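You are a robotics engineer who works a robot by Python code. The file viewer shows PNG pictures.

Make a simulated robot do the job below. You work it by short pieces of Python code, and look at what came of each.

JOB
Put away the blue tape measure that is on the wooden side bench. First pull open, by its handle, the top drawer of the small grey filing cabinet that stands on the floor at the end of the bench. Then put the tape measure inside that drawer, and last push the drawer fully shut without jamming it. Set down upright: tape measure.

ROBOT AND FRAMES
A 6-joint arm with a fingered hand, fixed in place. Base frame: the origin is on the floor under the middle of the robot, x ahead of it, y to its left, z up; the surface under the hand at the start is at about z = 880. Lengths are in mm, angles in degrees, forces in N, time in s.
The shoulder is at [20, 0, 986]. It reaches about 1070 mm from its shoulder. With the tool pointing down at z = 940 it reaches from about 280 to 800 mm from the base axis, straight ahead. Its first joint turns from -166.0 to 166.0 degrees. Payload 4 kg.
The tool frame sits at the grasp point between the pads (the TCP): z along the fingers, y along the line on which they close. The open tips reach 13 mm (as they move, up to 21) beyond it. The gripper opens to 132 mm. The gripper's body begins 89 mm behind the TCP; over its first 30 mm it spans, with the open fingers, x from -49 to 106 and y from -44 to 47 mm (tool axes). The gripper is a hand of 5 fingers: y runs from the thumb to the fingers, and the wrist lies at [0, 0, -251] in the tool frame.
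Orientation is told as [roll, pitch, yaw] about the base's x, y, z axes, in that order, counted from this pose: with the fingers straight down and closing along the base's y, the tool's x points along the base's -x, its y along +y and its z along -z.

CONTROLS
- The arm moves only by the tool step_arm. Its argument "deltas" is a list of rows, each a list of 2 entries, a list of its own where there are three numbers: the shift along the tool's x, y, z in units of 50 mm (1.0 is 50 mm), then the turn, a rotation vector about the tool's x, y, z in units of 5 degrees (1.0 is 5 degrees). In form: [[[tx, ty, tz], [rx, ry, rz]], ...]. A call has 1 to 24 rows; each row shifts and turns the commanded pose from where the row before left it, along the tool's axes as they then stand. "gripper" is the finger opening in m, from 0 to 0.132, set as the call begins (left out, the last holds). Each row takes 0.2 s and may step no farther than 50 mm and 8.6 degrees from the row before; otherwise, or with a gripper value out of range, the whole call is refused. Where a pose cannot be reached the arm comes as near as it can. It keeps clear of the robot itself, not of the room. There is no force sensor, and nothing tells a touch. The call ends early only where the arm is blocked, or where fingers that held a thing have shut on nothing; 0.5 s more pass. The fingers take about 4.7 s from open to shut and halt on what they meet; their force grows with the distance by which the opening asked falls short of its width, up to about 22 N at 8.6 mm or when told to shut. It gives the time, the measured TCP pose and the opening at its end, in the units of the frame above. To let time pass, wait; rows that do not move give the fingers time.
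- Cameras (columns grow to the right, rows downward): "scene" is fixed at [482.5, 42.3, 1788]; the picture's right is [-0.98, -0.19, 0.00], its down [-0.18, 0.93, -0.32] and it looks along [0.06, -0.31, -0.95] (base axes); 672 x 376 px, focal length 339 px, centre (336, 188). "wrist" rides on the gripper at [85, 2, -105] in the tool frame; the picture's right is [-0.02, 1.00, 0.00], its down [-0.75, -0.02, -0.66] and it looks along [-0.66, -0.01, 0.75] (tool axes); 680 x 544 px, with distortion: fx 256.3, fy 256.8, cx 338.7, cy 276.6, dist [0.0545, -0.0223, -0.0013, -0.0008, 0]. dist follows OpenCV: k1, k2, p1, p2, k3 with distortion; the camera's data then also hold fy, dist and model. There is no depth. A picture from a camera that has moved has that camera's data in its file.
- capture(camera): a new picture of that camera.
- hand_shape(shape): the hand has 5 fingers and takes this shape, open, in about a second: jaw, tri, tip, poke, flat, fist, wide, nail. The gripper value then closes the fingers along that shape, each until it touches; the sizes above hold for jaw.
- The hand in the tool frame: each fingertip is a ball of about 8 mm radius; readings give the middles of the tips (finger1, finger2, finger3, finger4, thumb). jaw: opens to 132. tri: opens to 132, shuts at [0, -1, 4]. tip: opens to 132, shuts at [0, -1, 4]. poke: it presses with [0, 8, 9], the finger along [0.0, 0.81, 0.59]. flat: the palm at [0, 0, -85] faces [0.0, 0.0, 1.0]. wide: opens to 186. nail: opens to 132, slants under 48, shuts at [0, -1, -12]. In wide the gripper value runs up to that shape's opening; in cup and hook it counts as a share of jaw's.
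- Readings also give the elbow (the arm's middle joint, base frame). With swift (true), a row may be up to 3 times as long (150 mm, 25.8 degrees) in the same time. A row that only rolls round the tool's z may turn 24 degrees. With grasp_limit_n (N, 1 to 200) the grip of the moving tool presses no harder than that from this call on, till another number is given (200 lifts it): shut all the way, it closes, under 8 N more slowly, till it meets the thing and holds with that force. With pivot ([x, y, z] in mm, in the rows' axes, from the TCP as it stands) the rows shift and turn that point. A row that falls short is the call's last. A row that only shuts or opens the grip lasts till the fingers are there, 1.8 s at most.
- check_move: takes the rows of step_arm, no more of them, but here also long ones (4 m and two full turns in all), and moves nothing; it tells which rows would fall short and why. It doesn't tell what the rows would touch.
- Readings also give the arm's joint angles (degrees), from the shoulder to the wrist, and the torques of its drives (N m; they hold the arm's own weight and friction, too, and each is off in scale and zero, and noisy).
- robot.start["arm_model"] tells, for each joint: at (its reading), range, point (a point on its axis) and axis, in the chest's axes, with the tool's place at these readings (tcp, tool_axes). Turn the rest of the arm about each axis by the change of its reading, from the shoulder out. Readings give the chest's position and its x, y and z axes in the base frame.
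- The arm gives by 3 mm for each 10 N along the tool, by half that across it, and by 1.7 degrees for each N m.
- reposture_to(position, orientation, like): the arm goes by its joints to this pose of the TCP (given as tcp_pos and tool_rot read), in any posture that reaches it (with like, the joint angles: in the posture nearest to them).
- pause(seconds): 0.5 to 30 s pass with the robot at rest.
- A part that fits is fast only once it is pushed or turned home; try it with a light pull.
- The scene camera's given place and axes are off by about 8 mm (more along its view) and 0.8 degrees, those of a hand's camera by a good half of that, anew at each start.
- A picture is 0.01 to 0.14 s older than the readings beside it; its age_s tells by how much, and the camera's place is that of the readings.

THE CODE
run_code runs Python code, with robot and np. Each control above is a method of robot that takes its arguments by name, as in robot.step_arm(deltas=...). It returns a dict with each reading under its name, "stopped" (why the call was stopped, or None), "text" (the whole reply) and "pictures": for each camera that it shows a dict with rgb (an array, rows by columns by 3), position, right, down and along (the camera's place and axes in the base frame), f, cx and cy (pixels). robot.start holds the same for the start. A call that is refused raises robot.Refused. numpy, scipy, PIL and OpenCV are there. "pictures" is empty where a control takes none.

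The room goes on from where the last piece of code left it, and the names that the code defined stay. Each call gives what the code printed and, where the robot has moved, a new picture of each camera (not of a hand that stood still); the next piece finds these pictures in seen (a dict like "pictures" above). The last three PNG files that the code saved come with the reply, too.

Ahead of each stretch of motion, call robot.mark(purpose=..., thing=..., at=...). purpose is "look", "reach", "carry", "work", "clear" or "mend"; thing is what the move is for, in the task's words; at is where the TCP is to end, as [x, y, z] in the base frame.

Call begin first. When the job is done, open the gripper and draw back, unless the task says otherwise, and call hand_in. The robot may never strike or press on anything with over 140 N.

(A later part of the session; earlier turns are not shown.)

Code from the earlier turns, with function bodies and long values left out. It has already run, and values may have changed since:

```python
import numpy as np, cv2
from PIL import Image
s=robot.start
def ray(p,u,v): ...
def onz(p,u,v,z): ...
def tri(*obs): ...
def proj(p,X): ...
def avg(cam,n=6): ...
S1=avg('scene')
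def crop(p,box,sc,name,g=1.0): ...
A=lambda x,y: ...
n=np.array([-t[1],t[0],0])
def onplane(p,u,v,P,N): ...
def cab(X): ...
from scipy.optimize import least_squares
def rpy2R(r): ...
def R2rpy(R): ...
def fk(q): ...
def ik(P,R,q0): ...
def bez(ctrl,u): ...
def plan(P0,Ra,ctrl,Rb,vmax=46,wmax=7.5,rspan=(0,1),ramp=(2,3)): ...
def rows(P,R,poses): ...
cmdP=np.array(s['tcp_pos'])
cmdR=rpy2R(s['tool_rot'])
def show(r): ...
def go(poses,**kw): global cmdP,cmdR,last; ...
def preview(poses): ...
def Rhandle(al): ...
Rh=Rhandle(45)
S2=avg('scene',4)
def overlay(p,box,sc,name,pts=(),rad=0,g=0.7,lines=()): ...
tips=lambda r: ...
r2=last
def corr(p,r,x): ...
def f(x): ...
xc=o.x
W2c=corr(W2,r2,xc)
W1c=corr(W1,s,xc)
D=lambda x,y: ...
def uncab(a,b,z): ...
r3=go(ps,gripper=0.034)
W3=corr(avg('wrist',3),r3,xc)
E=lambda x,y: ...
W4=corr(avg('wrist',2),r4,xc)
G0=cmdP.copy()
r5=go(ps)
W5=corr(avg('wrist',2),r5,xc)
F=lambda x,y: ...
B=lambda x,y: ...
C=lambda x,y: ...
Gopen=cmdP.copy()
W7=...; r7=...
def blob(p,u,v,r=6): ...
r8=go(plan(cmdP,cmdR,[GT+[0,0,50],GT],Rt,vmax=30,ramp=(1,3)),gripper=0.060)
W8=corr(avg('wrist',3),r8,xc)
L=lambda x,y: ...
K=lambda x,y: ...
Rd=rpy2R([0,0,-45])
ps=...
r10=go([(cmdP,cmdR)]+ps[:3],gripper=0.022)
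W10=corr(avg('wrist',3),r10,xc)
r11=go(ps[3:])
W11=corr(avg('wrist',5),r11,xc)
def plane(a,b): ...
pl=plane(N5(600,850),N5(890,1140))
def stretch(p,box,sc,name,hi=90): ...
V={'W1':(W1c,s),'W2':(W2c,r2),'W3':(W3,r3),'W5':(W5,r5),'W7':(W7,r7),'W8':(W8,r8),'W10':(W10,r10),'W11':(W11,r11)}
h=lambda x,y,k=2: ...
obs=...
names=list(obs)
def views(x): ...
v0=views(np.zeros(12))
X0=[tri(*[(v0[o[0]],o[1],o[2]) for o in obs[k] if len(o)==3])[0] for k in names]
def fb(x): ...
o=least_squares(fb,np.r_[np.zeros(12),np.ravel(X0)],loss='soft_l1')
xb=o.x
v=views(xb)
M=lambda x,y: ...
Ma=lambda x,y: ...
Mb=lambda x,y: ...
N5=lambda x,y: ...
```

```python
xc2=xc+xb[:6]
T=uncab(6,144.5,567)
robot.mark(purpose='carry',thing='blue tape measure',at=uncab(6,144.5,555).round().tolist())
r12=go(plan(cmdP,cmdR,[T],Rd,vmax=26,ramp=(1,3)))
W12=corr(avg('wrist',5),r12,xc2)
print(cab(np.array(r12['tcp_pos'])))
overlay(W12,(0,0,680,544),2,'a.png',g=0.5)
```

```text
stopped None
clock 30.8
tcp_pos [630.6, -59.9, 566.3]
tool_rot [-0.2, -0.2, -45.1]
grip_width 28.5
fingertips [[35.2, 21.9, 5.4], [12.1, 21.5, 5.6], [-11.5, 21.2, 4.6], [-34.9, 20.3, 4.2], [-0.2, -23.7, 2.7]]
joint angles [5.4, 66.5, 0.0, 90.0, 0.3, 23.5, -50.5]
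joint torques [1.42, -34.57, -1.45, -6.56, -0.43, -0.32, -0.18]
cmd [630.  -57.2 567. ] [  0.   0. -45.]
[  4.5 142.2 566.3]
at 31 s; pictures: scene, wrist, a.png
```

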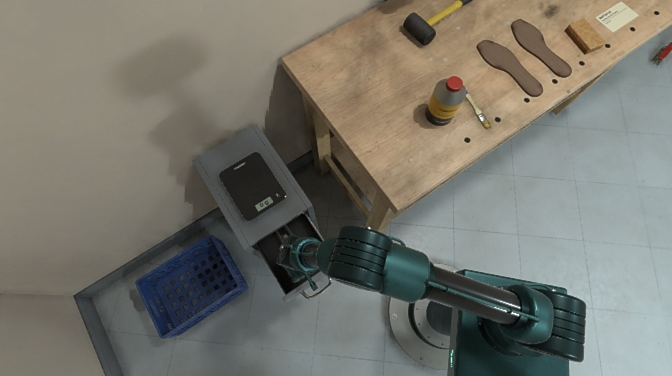

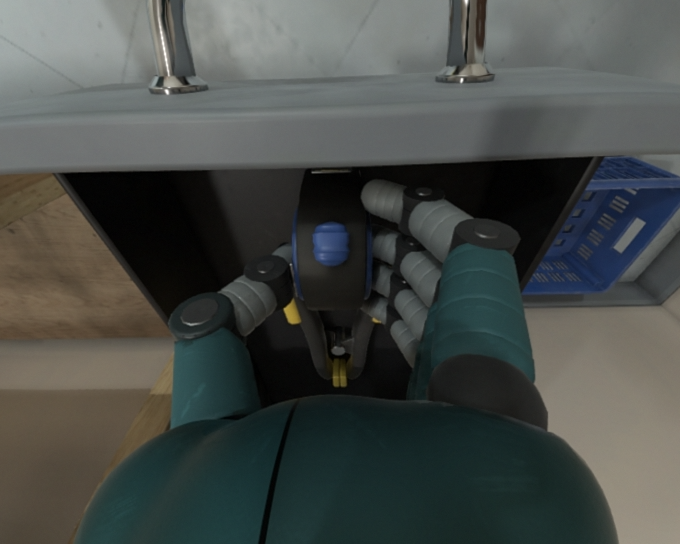

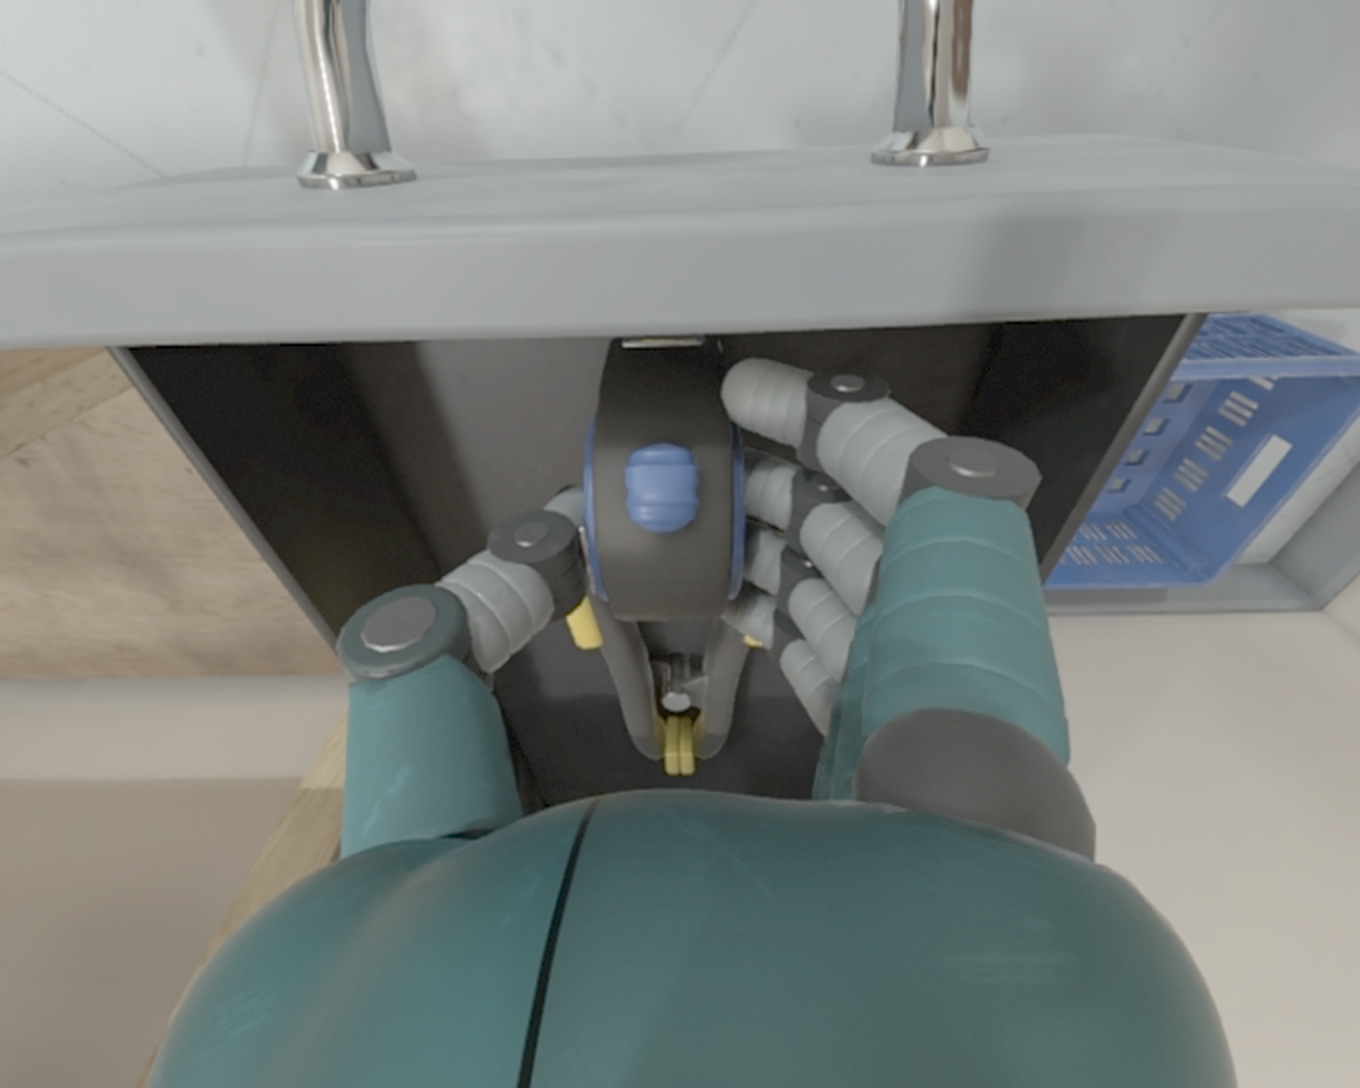

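```python
Q=lambda x,y:(W12,x/2-.5,y/2-.5)
for z in (505,510,515): print(z,[cab(onz(*Q(*q),z)) for q in [(340,348),(385,445),(435,560),(1003,325),(972,412)]])
for z in (570,575): print(z,[cab(onz(*Q(*q),z)) for q in [(128,348),(330,620),(1184,317),(1042,560)]])
print([cab(onz(*Q(*q),549.5)) for q in [(357,180),(930,157)]],cab(onz(*Q(660,335),595)))
stretch(W12,(40,160,300,340),5,'a.png',70);stretch(W12,(420,140,620,300),6,'b.png',50)
```

```text
505 [array([-101.4,  169. ,  505. ]), array([-101.6,  134.4,  505. ]), array([-103.,   78.,  505.]), array([108.5, 169.3, 505. ]), array([108.9, 140.8, 505. ])]
510 [array([-98.1, 170.6, 510. ]), array([-98.3, 137. , 510. ]), array([-99.7,  82.4, 510. ]), array([105.6, 171. , 510. ]), array([106. , 143.3, 510. ])]
515 [array([-94.8, 172.3, 515. ]), array([-94.9, 139.7, 515. ]), array([-96.3,  86.7, 515. ]), array([102.8, 172.7, 515. ]), array([103.2, 145.8, 515. ])]
570 [array([-100.3,  191.5,  570. ]), array([-98.9, 111.3, 570. ]), array([104.4, 190.8, 570. ]), array([104.1, 129.8, 570. ])]
575 [array([-95. , 193.1, 575. ]), array([-93.7, 116.7, 575. ]), array([100. , 192.5, 575. ]), array([ 99.6, 134.4, 575. ])]
[array([-53.4, 215.4, 549.5]), array([ 57.7, 215.3, 549.5])] [  6.7 199.8 595. ]
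at 31 s; pictures: a.png, b.png
```

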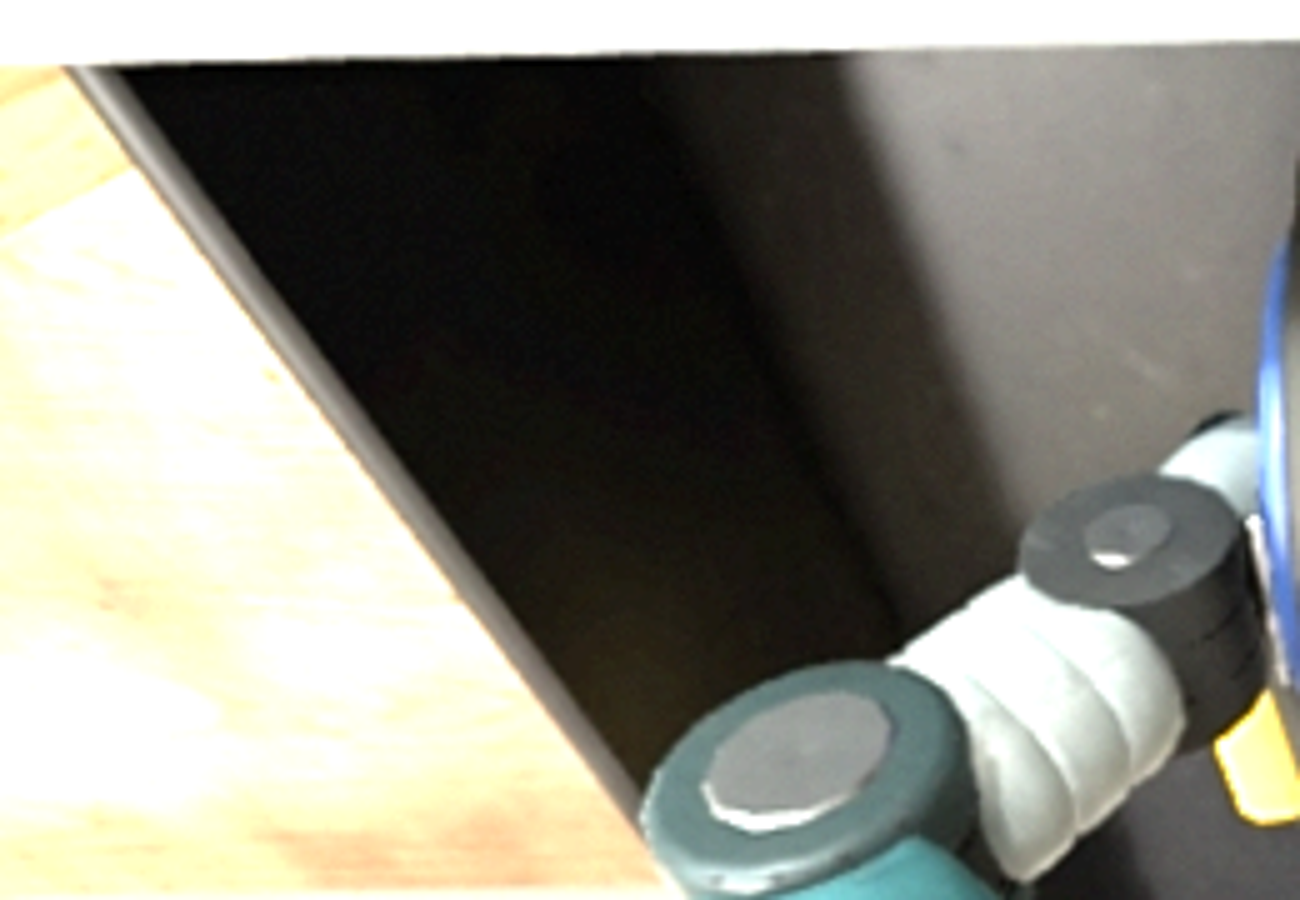

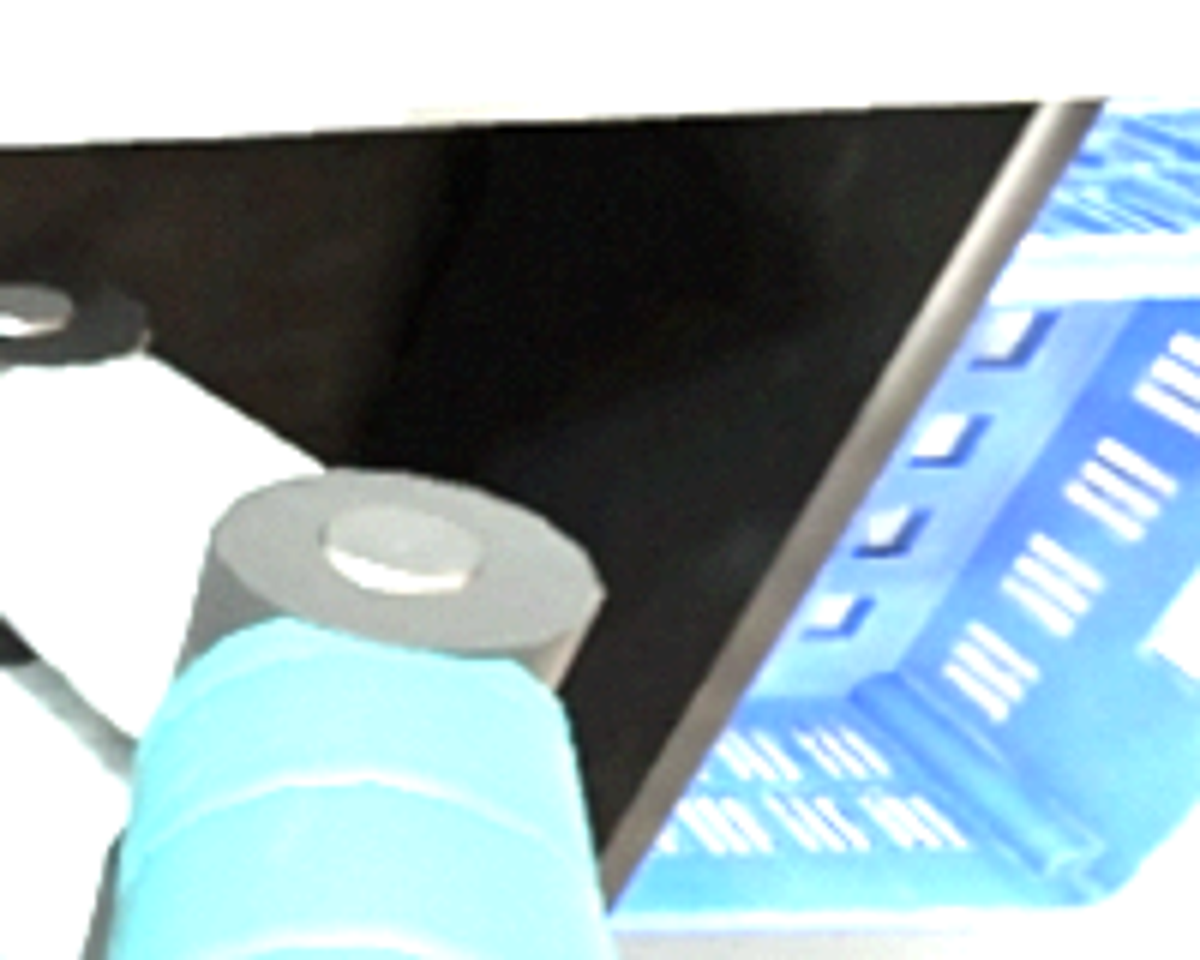

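```python
Qa=lambda x,y:(W12,40+x/5-.5,160+y/5-.5)
for a,b in [(Qa(957,150),Ma(724,338)),(Qa(1100,411),Ma(836,629))]:
    X,e=tri(a,b);print(cab(X),e)
T=uncab(6,146,554.5)
r13=go(plan(cmdP,cmdR,[T],Rd,vmax=5,ramp=(0,1)))
W13=corr(avg('wrist',5),r13,xc2)
print(cab(np.array(r13['tcp_pos'])))
overlay(W13,(210,140,470,360),5,'a.png',g=0.5)
overlay(W12,(210,140,470,360),5,'b.png',g=0.5)
```

```text
[-62.  160.4 512.1] [0.5, 0.5]
[-54.1 118.8 509.5] [0.7, 0.7]
stopped None
clock 32.0
tcp_pos [630.6, -58.4, 558.3]
tool_rot [-0.2, -0.2, -45.1]
grip_width 28.6
fingertips [[35.2, 21.9, 5.4], [12.1, 21.5, 5.6], [-12.2, 19.8, 5.3], [-34.9, 20.3, 4.2], [-0.2, -23.7, 2.7]]
joint angles [5.3, 67.4, 0.0, 89.5, 0.3, 23.0, -50.3]
joint torques [-0.87, -29.01, -1.48, -5.36, -0.9, -0.8, -0.21]
cmd [629.  -56.2 554.5] [  0.   0. -45.]
[  5.6 143.3 558.3]
at 32 s; pictures: scene, wrist, a.png, b.png
```

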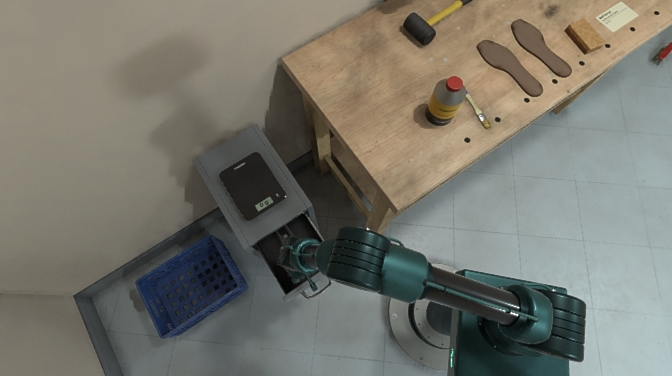

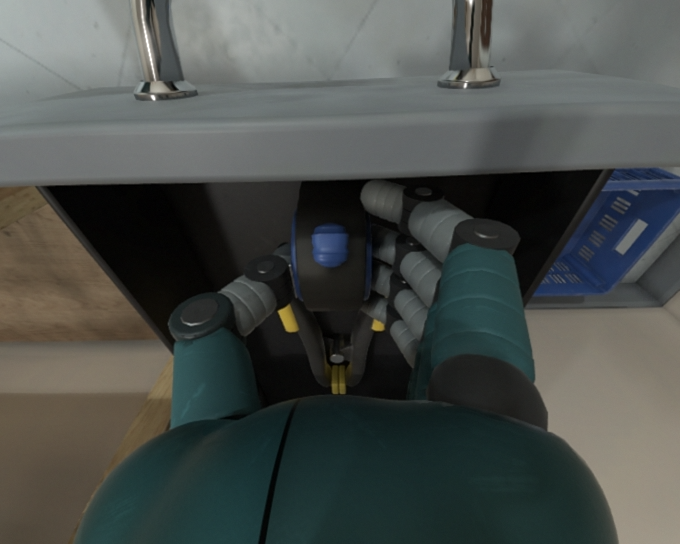

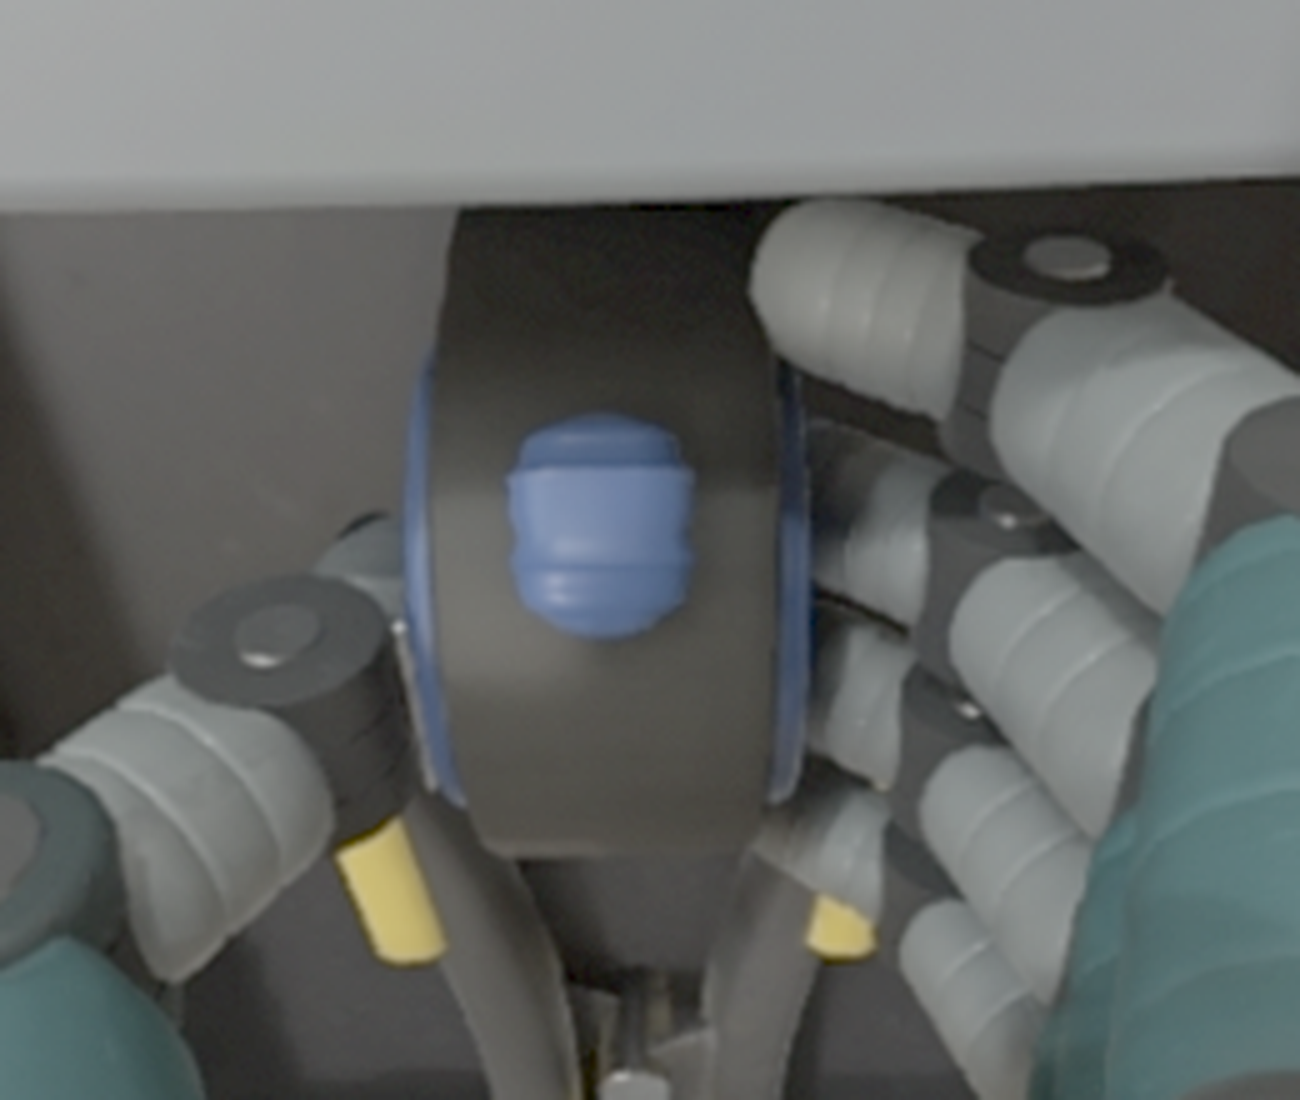

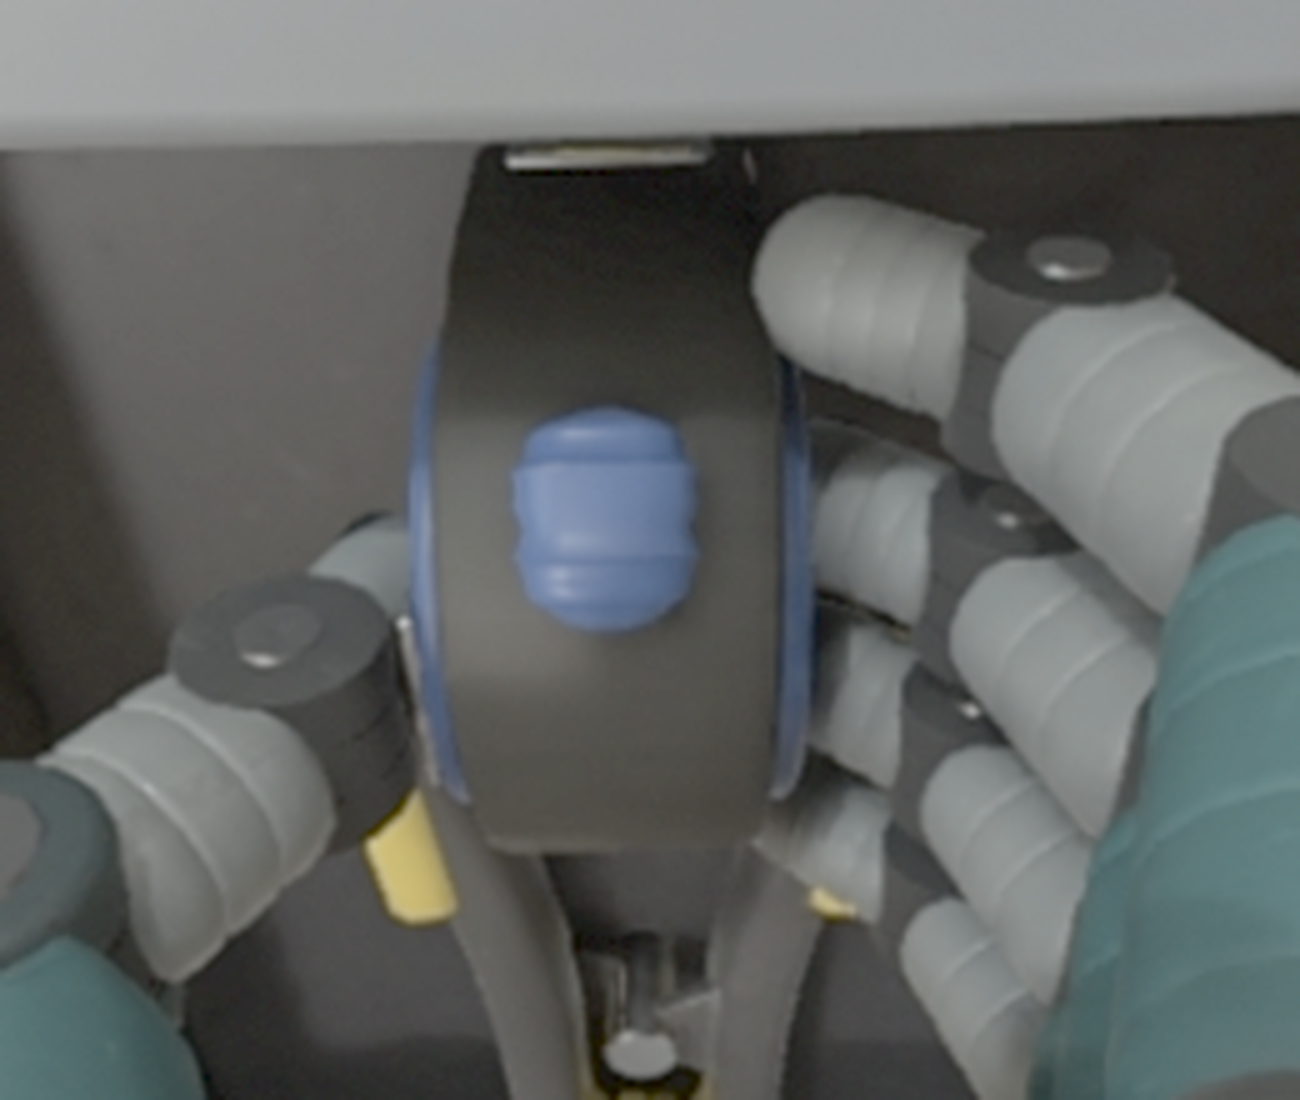

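```python
up=uncab(6,146,645)
robot.mark(purpose='clear',thing='blue tape measure',at=up.round().tolist())
r=go([(uncab(6,146,557.5),Rd)]*4,gripper=0.052)
if r['grip_width']>44 and not r['stopped']:
    r14=go(plan(cmdP,cmdR,[up],Rd,vmax=32,ramp=(2,1)))
    W14=corr(avg('wrist',4),r14,xc2)
    overlay(W14,(170,60,510,340),4,'a.png',g=0.5)
```

```text
stopped None
clock 33.3
tcp_pos [628.7, -58.6, 557.4]
tool_rot [-0.2, -0.2, -45.1]
grip_width 50.5
fingertips [[35.6, 32.9, 4.7], [12.0, 33.5, 5.0], [-11.4, 32.8, 5.1], [-34.7, 33.1, 4.8], [0.1, -35.2, 2.7]]
joint angles [5.3, 67.5, 0.0, 89.6, 0.3, 22.9, -50.3]
joint torques [0.63, -33.57, -2.49, -5.48, -0.59, -0.23, -0.2]
cmd [629.  -56.2 557.5] [  0.   0. -45.]
stopped None
clock 34.8
tcp_pos [630.0, -57.0, 645.9]
tool_rot [-0.2, -0.2, -45.1]
grip_width 51.9
fingertips [[35.2, 33.5, 5.4], [12.7, 33.8, 5.2], [-12.4, 34.4, 5.2], [-35.1, 33.9, 5.0], [0.2, -36.5, 3.1]]
joint angles [5.2, 57.9, 0.0, 93.8, 0.3, 28.2, -50.2]
joint torques [1.02, -31.41, -1.93, -7.56, -0.63, -0.21, -0.27]
cmd [629.  -56.2 645. ] [  0.   0. -45.]
at 35 s; pictures: scene, wrist, a.png
```

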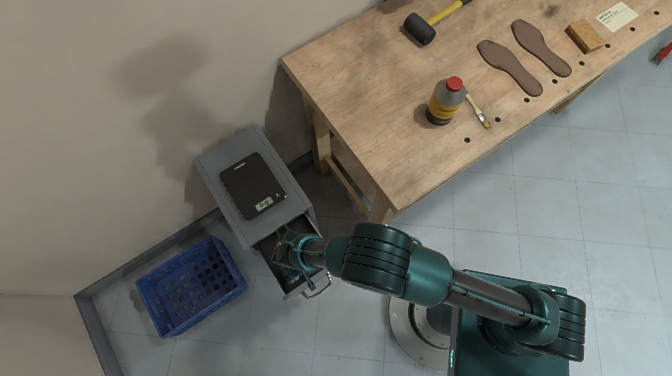

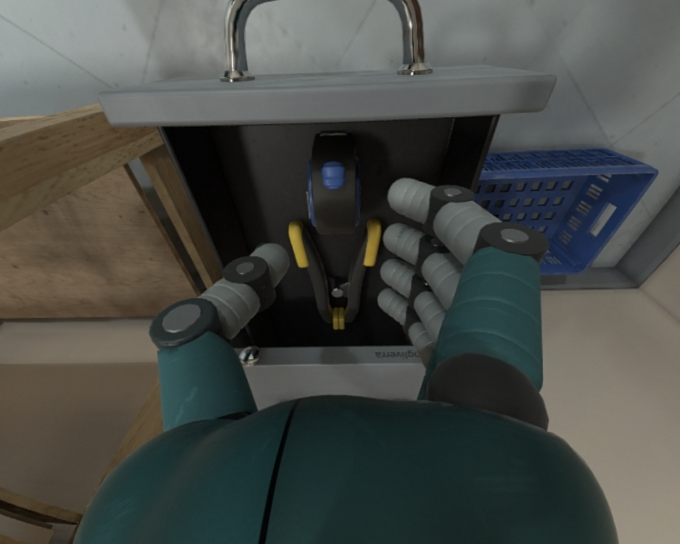

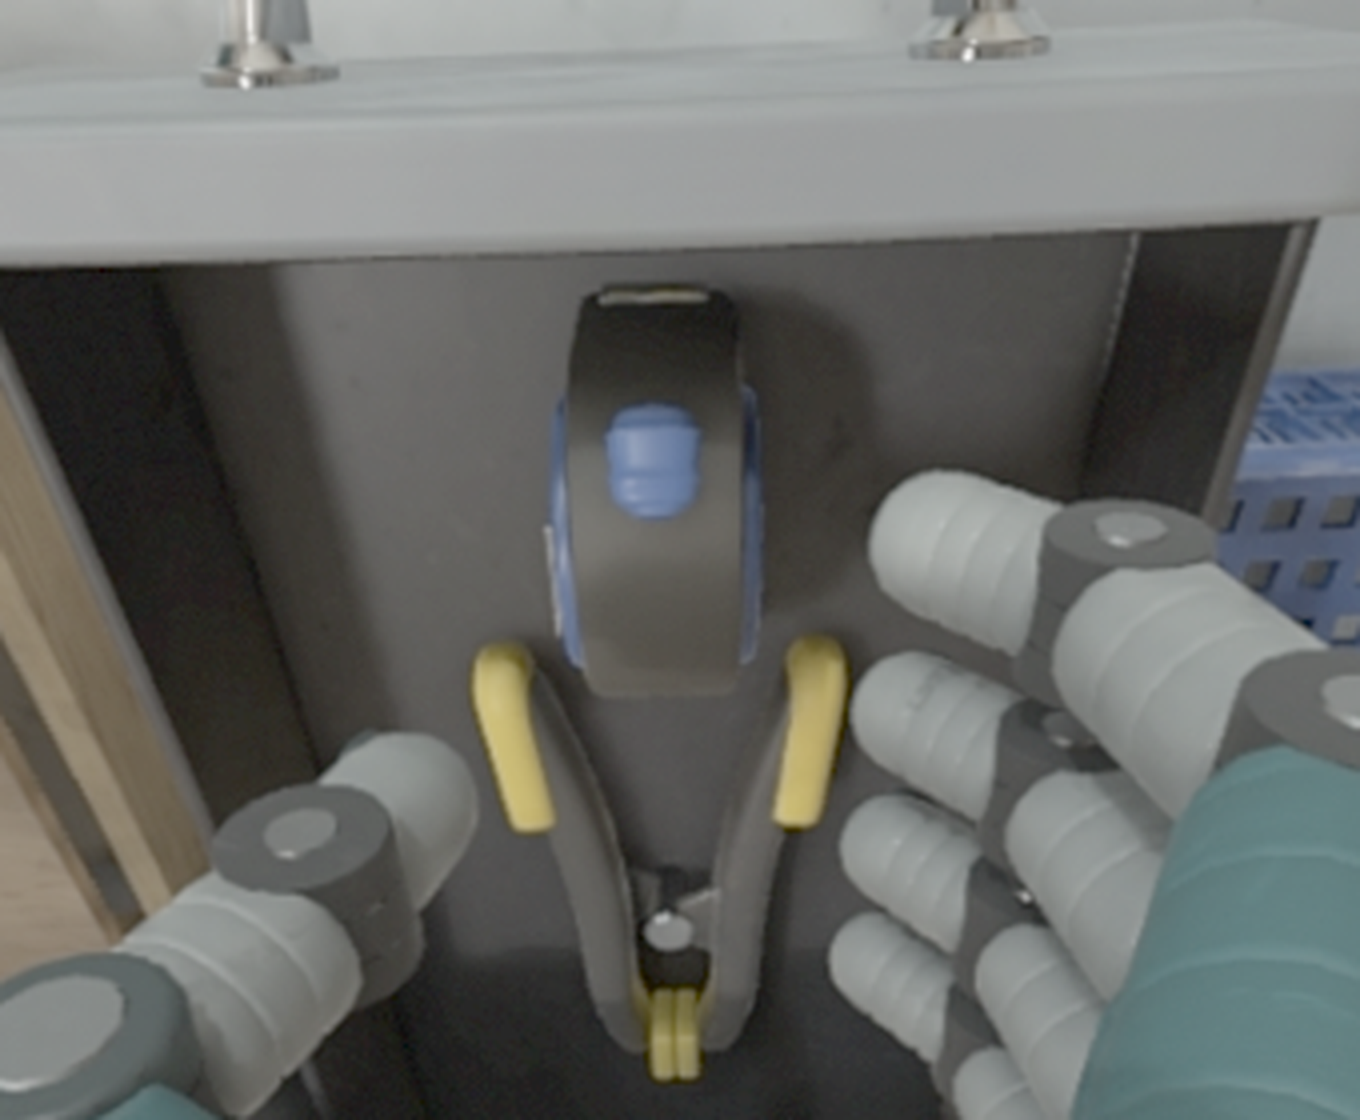

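```python
U=lambda x,y:(W14,170+x/4-.5,60+y/4-.5)
print('feet',[cab(onz(*U(*q),549.5)) for q in [(270,77),(980,50)]])
ps=plan(cmdP,cmdR,[uncab(4,220,680),Gopen-150*Rh[:,2],Gopen-70*Rh[:,2],Gopen],Rh,vmax=26,wmax=8.2,rspan=(0.0,0.75),ramp=(1,3))
preview(ps)
for p,R in ps:
    T5=np.array([cab(p+R@np.array(q)) for q in [(35,25,5),(12,25,5),(-12,25,5),(-35,25,5),(0,-27,3),(0,-60,-35)]])
    dbar=np.hypot(T5[:,1]-260,T5[:,2]-551).min();dfr=np.hypot(np.clip(np.abs(T5[:,1]-207)-9,0,None),np.clip(T5[:,2]-596,0,None)).min()
    print(round(dbar),round(dfr),end=' | ')
```

```text
feet [array([-51.9, 214.7, 549.5]), array([ 59. , 214.6, 549.5])]
[621. -48. 650.] [  5.7 157.7 649.8] [  4.  57.   0.  96.   0.  27. -50.] 0.0
[603. -31. 656.] [  5.  182.  656.3] [  1.  55.   0. 101.   3.  24. -53.] 0.0
[586. -15. 659.] [  4.4 205.2 659.4] [ -2.  53.   0. 104.   7.  22. -57.] 0.0
[573.  -3. 660.] [  3.9 223.5 660.2] [ -6.  53.   0. 107.  11.  19. -61.] 0.0
[561.   8. 660.] [  3.5 239.  659.6] [-10.  53.   0. 110.  15.  16. -65.] 0.0
[552.  17. 658.] [  3.1 252.4 658.1] [-13.  53.   0. 112.  19.  13. -68.] 0.0
[543.  25. 656.] [  2.8 264.3 655.8] [-17.  54.   0. 115.  23.  10. -72.] 0.0
[535.  32. 653.] [  2.5 274.9 652.8] [-20.  55.   0. 117.  26.   7. -75.] 0.0
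[529.  39. 649.] [  2.2 284.1 649. ] [-23.  56.   0. 119.  30.   3. -78.] 0.0
[523.  44. 644.] [  1.9 292.2 644.3] [-26.  57.   0. 120.  33.  -1. -80.] 0.0
[518.  49. 639.] [  1.6 298.8 638.6] [-29.  59.   0. 122.  37.  -5. -83.] 0.0
[514.  52. 631.] [  1.3 303.9 631.2] [-32.  62.   0. 124.  40.  -9. -85.] 0.0
[512.  54. 621.] [  1.  306.5 620.6] [-34.  65.   0. 125.  44. -13. -87.] 0.0
[516.  50. 600.] [  0.7 301.  599.9] [-34.  69.   0. 124.  47. -17. -88.] 0.0
[526.  39. 579.] [5.000e-01 2.868e+02 5.791e+02] [-32.  72.   0. 121.  47. -19. -89.] 0.0
[534.  30. 565.] [5.000e-01 2.741e+02 5.651e+02] [-30.  74.   0. 119.  47. -20. -91.] 0.0
[541.  24. 556.] [5.000e-01 2.653e+02 5.561e+02] [-29.  75.   0. 118.  46. -20. -92.] 0.0
[544.  21. 552.] [5.000e-01 2.608e+02 5.516e+02] [-29.  75.   0. 117.  46. -20. -93.] 0.0
18 every row is in reach
fingertips at the last pose, as now bent (base frame): [[505.0, 10.0, 524.0], [522.0, 26.0, 524.0], [539.0, 43.0, 524.0], [555.0, 59.0, 524.0], [564.0, 0.0, 575.0]]
115 49 | 107 53 | 100 56 | 97 57 | 96 58 | 94 59 | 93 63 | 91 69 | 89 76 | 87 82 | 85 83 | 82 83 | 77 80 | 62 67 | 41 50 | 29 37 | 25 28 | 25 24 |
at 35 s; pictures: scene, wrist
```

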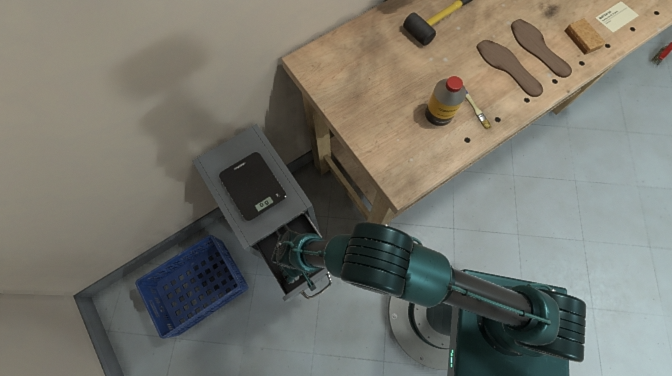

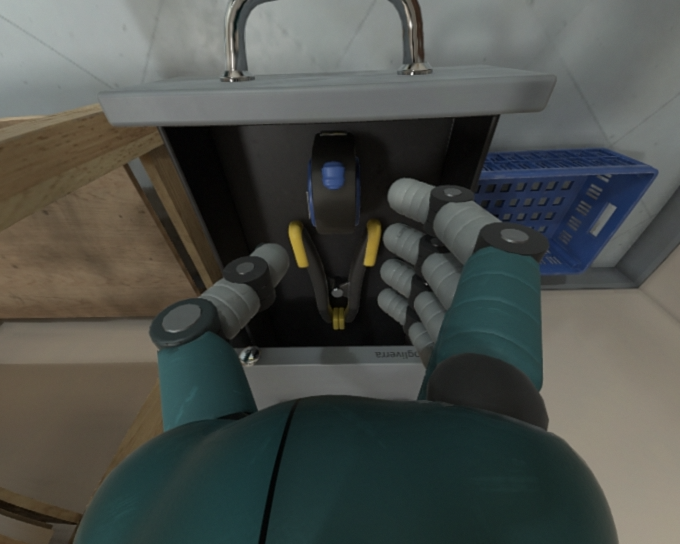

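```python
robot.mark(purpose='reach',thing='handle of the top drawer',at=Gopen.round().tolist())
r15=go(ps,gripper=0.032)
print(cab(np.array(r15['tcp_pos'])))
S15=avg('scene',4)
crop(S15,(220,160,380,320),7,'a.png',0.7)
```

```text
stopped None
clock 38.7
tcp_pos [543.9, 19.1, 552.1]
tool_rot [-44.9, 0.1, 44.9]
grip_width 31.6
fingertips [[35.0, 23.7, 4.6], [11.6, 23.9, 6.2], [-12.0, 24.8, 6.1], [-35.4, 24.2, 4.4], [-0.9, -25.4, 3.5]]
joint angles [-28.3, 75.2, 0.0, 116.9, 46.2, -20.2, -93.0]
joint torques [0.78, -28.03, -2.07, -0.43, 1.64, -0.38, -0.25]
cmd [543.9  21.1 551.6] [-45.   0.  45.]
[ -0.9 259.4 552.1]
at 39 s; pictures: scene, wrist, a.png
```

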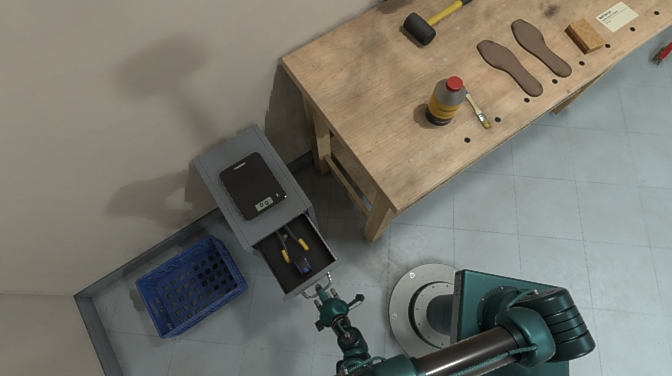

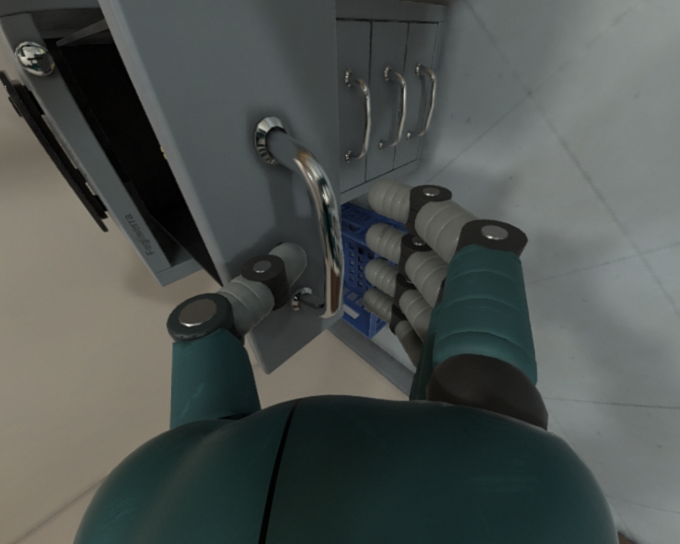

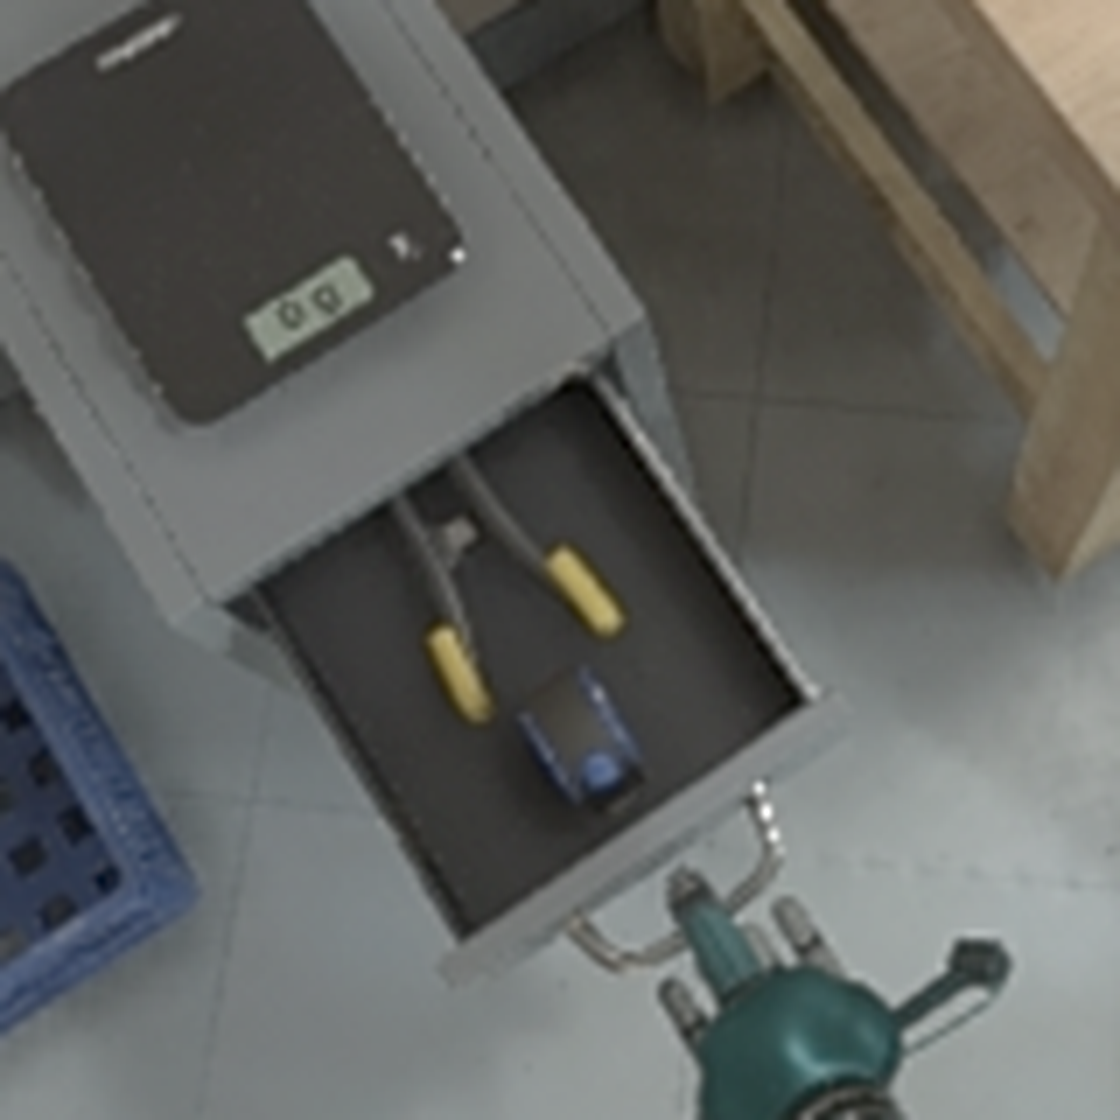

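```python
r=go([(cmdP,cmdR)],gripper=0.0)
if r['grip_width']<12:
    T=G0-2.5*n
    robot.mark(purpose='work',thing='top drawer, push fully shut',at=T.round().tolist())
    ps=plan(cmdP,cmdR,[T],Rh,vmax=16,ramp=(3,6));print(len(ps))
    r16=go(ps)
    print(cab(np.array(r16['tcp_pos'])))
    W16=corr(avg('wrist',3),r16,xc2)
    overlay(W16,(0,0,600,420),2,'a.png');overlay(W4,(0,0,600,420),2,'b.png')
```

```text
stopped None
clock 41.5
tcp_pos [543.9, 18.8, 551.6]
tool_rot [-44.8, 0.1, 44.8]
grip_width 6.0
fingertips [[35.6, 6.5, 4.2], [12.0, 8.1, 4.2], [-11.6, 8.6, 6.0], [-35.0, 7.9, 5.0], [0.2, -13.3, 1.7]]
joint angles [-28.2, 75.2, 0.0, 116.9, 46.0, -20.2, -93.2]
joint torques [-0.22, -31.5, -2.26, -1.08, 2.08, -0.4, -0.22]
cmd [543.9  21.1 551.6] [-45.   0.  45.]
19
stopped None
clock 45.7
tcp_pos [701.2, -137.6, 552.3]
tool_rot [-44.8, 0.1, 44.8]
grip_width 6.1
fingertips [[34.9, 6.6, 5.4], [12.3, 7.3, 5.8], [-11.6, 8.6, 6.0], [-35.0, 7.9, 5.0], [0.4, -13.2, 2.0]]
joint angles [-3.6, 75.6, 0.0, 93.7, 34.1, -19.0, -128.7]
joint torques [1.51, -37.18, -2.16, -8.25, 1.93, -2.09, -0.11]
cmd [ 701.3 -136.2  551.6] [-45.   0.  45.]
[ -0.6  37.3 552.3]
at 46 s; pictures: scene, wrist, a.png, b.png
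```

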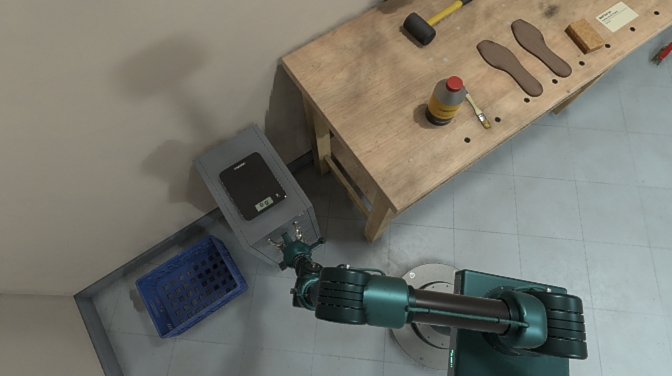

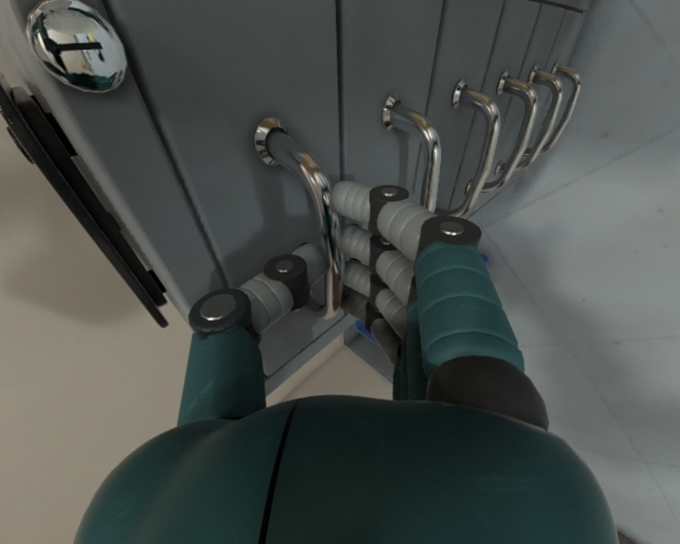

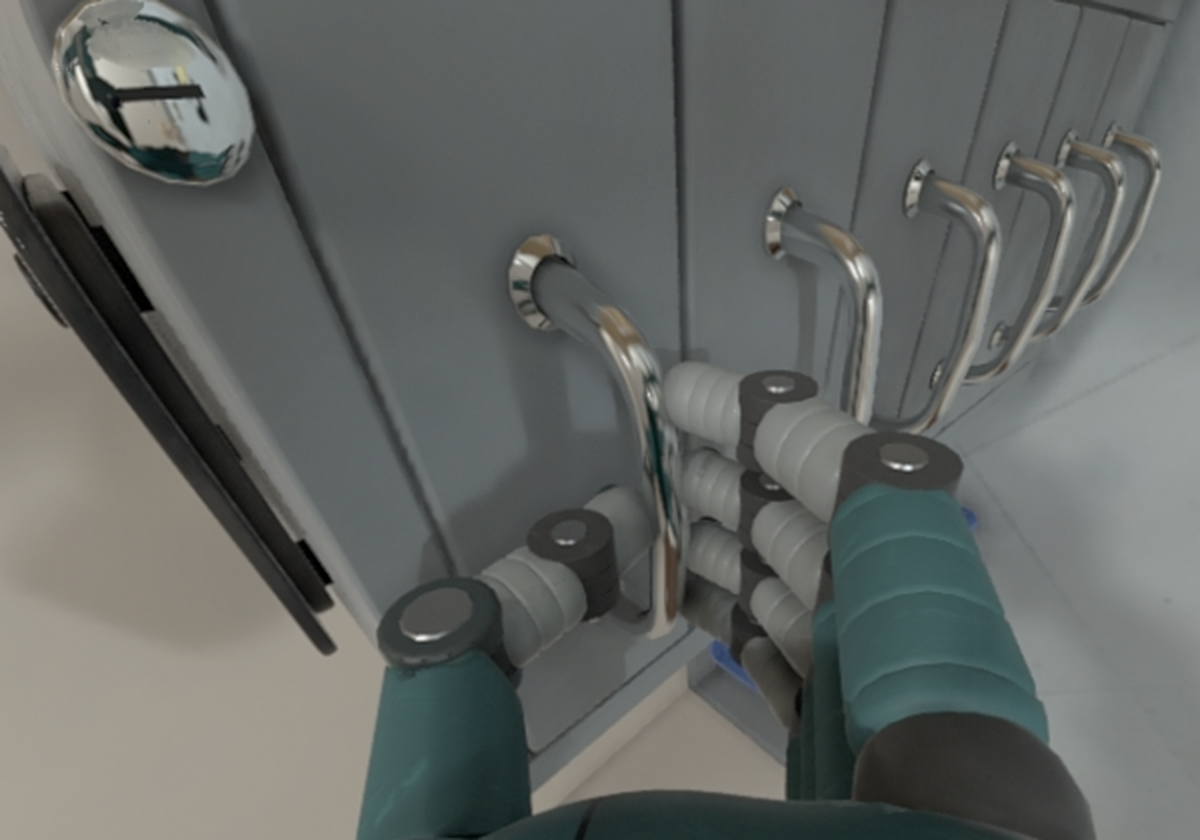

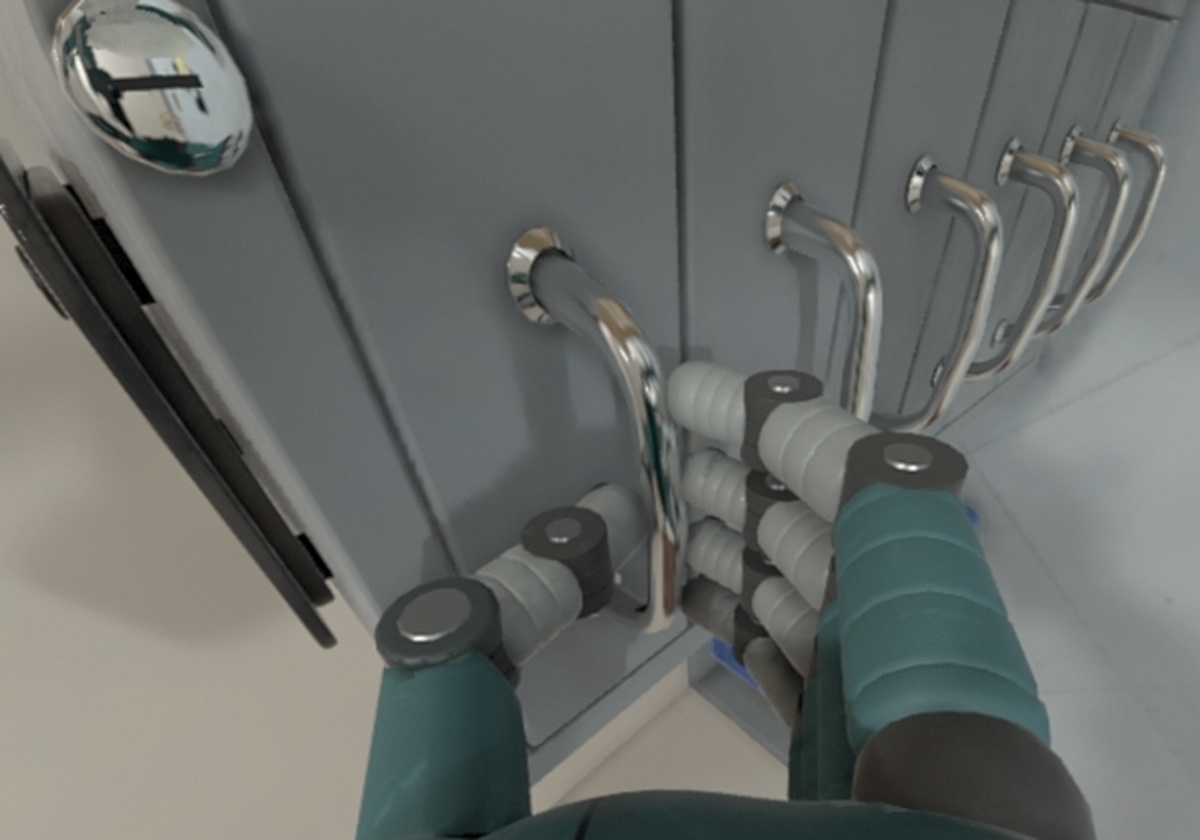

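```python
end=cmdP-170*Rh[:,2]
robot.mark(purpose='clear',thing='handle of the top drawer',at=end.round().tolist())
r=go([(cmdP,cmdR)],gripper=0.031)
if r['grip_width']>22:
    r17=go(plan(cmdP,cmdR,[end],Rh,vmax=36,ramp=(2,3)),gripper=0.066)
    W17=corr(avg('wrist',3),r17,xc2);S17=avg('scene',5)
    overlay(W17,(0,0,680,400),2,'a.png')
    crop(S17,(240,195,330,275),12,'b.png',0.7)
    d=np.abs(S17['rgb'].astype(int)-S2['rgb']).max(2)
    Image.fromarray(np.clip(d*4,0,255).astype(np.uint8)).resize((1344,752)).save('c.png')
```

```text
stopped None
clock 47.8
tcp_pos [700.9, -137.7, 551.4]
tool_rot [-45.0, -0.1, 44.9]
grip_width 32.0
fingertips [[35.3, 23.8, 5.1], [11.8, 24.8, 4.9], [-11.8, 23.6, 6.0], [-34.7, 23.3, 4.9], [-0.6, -24.6, 3.0]]
joint angles [-3.6, 75.7, 0.0, 93.6, 34.2, -19.1, -128.6]
joint torques [0.32, -33.05, -1.78, -4.81, 1.21, -1.2, -0.2]
cmd [ 701.3 -136.2  551.6] [-45.   0.  45.]
stopped None
clock 49.7
tcp_pos [617.3, -53.9, 672.7]
tool_rot [-45.0, -0.1, 44.9]
grip_width 64.5
fingertips [[35.4, 39.6, 4.7], [12.2, 40.7, 4.5], [-12.5, 41.4, 4.9], [-35.5, 39.7, 4.6], [0.2, -43.2, 2.4]]
joint angles [-15.2, 59.0, 0.0, 117.1, 40.1, -17.6, -114.5]
joint torques [0.39, -28.93, -2.06, -3.06, 1.49, -0.7, -0.26]
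cmd [616.2 -51.2 671.8] [-45.   0.  45.]
at 50 s; pictures: scene, wrist, a.png, b.png, c.png
```

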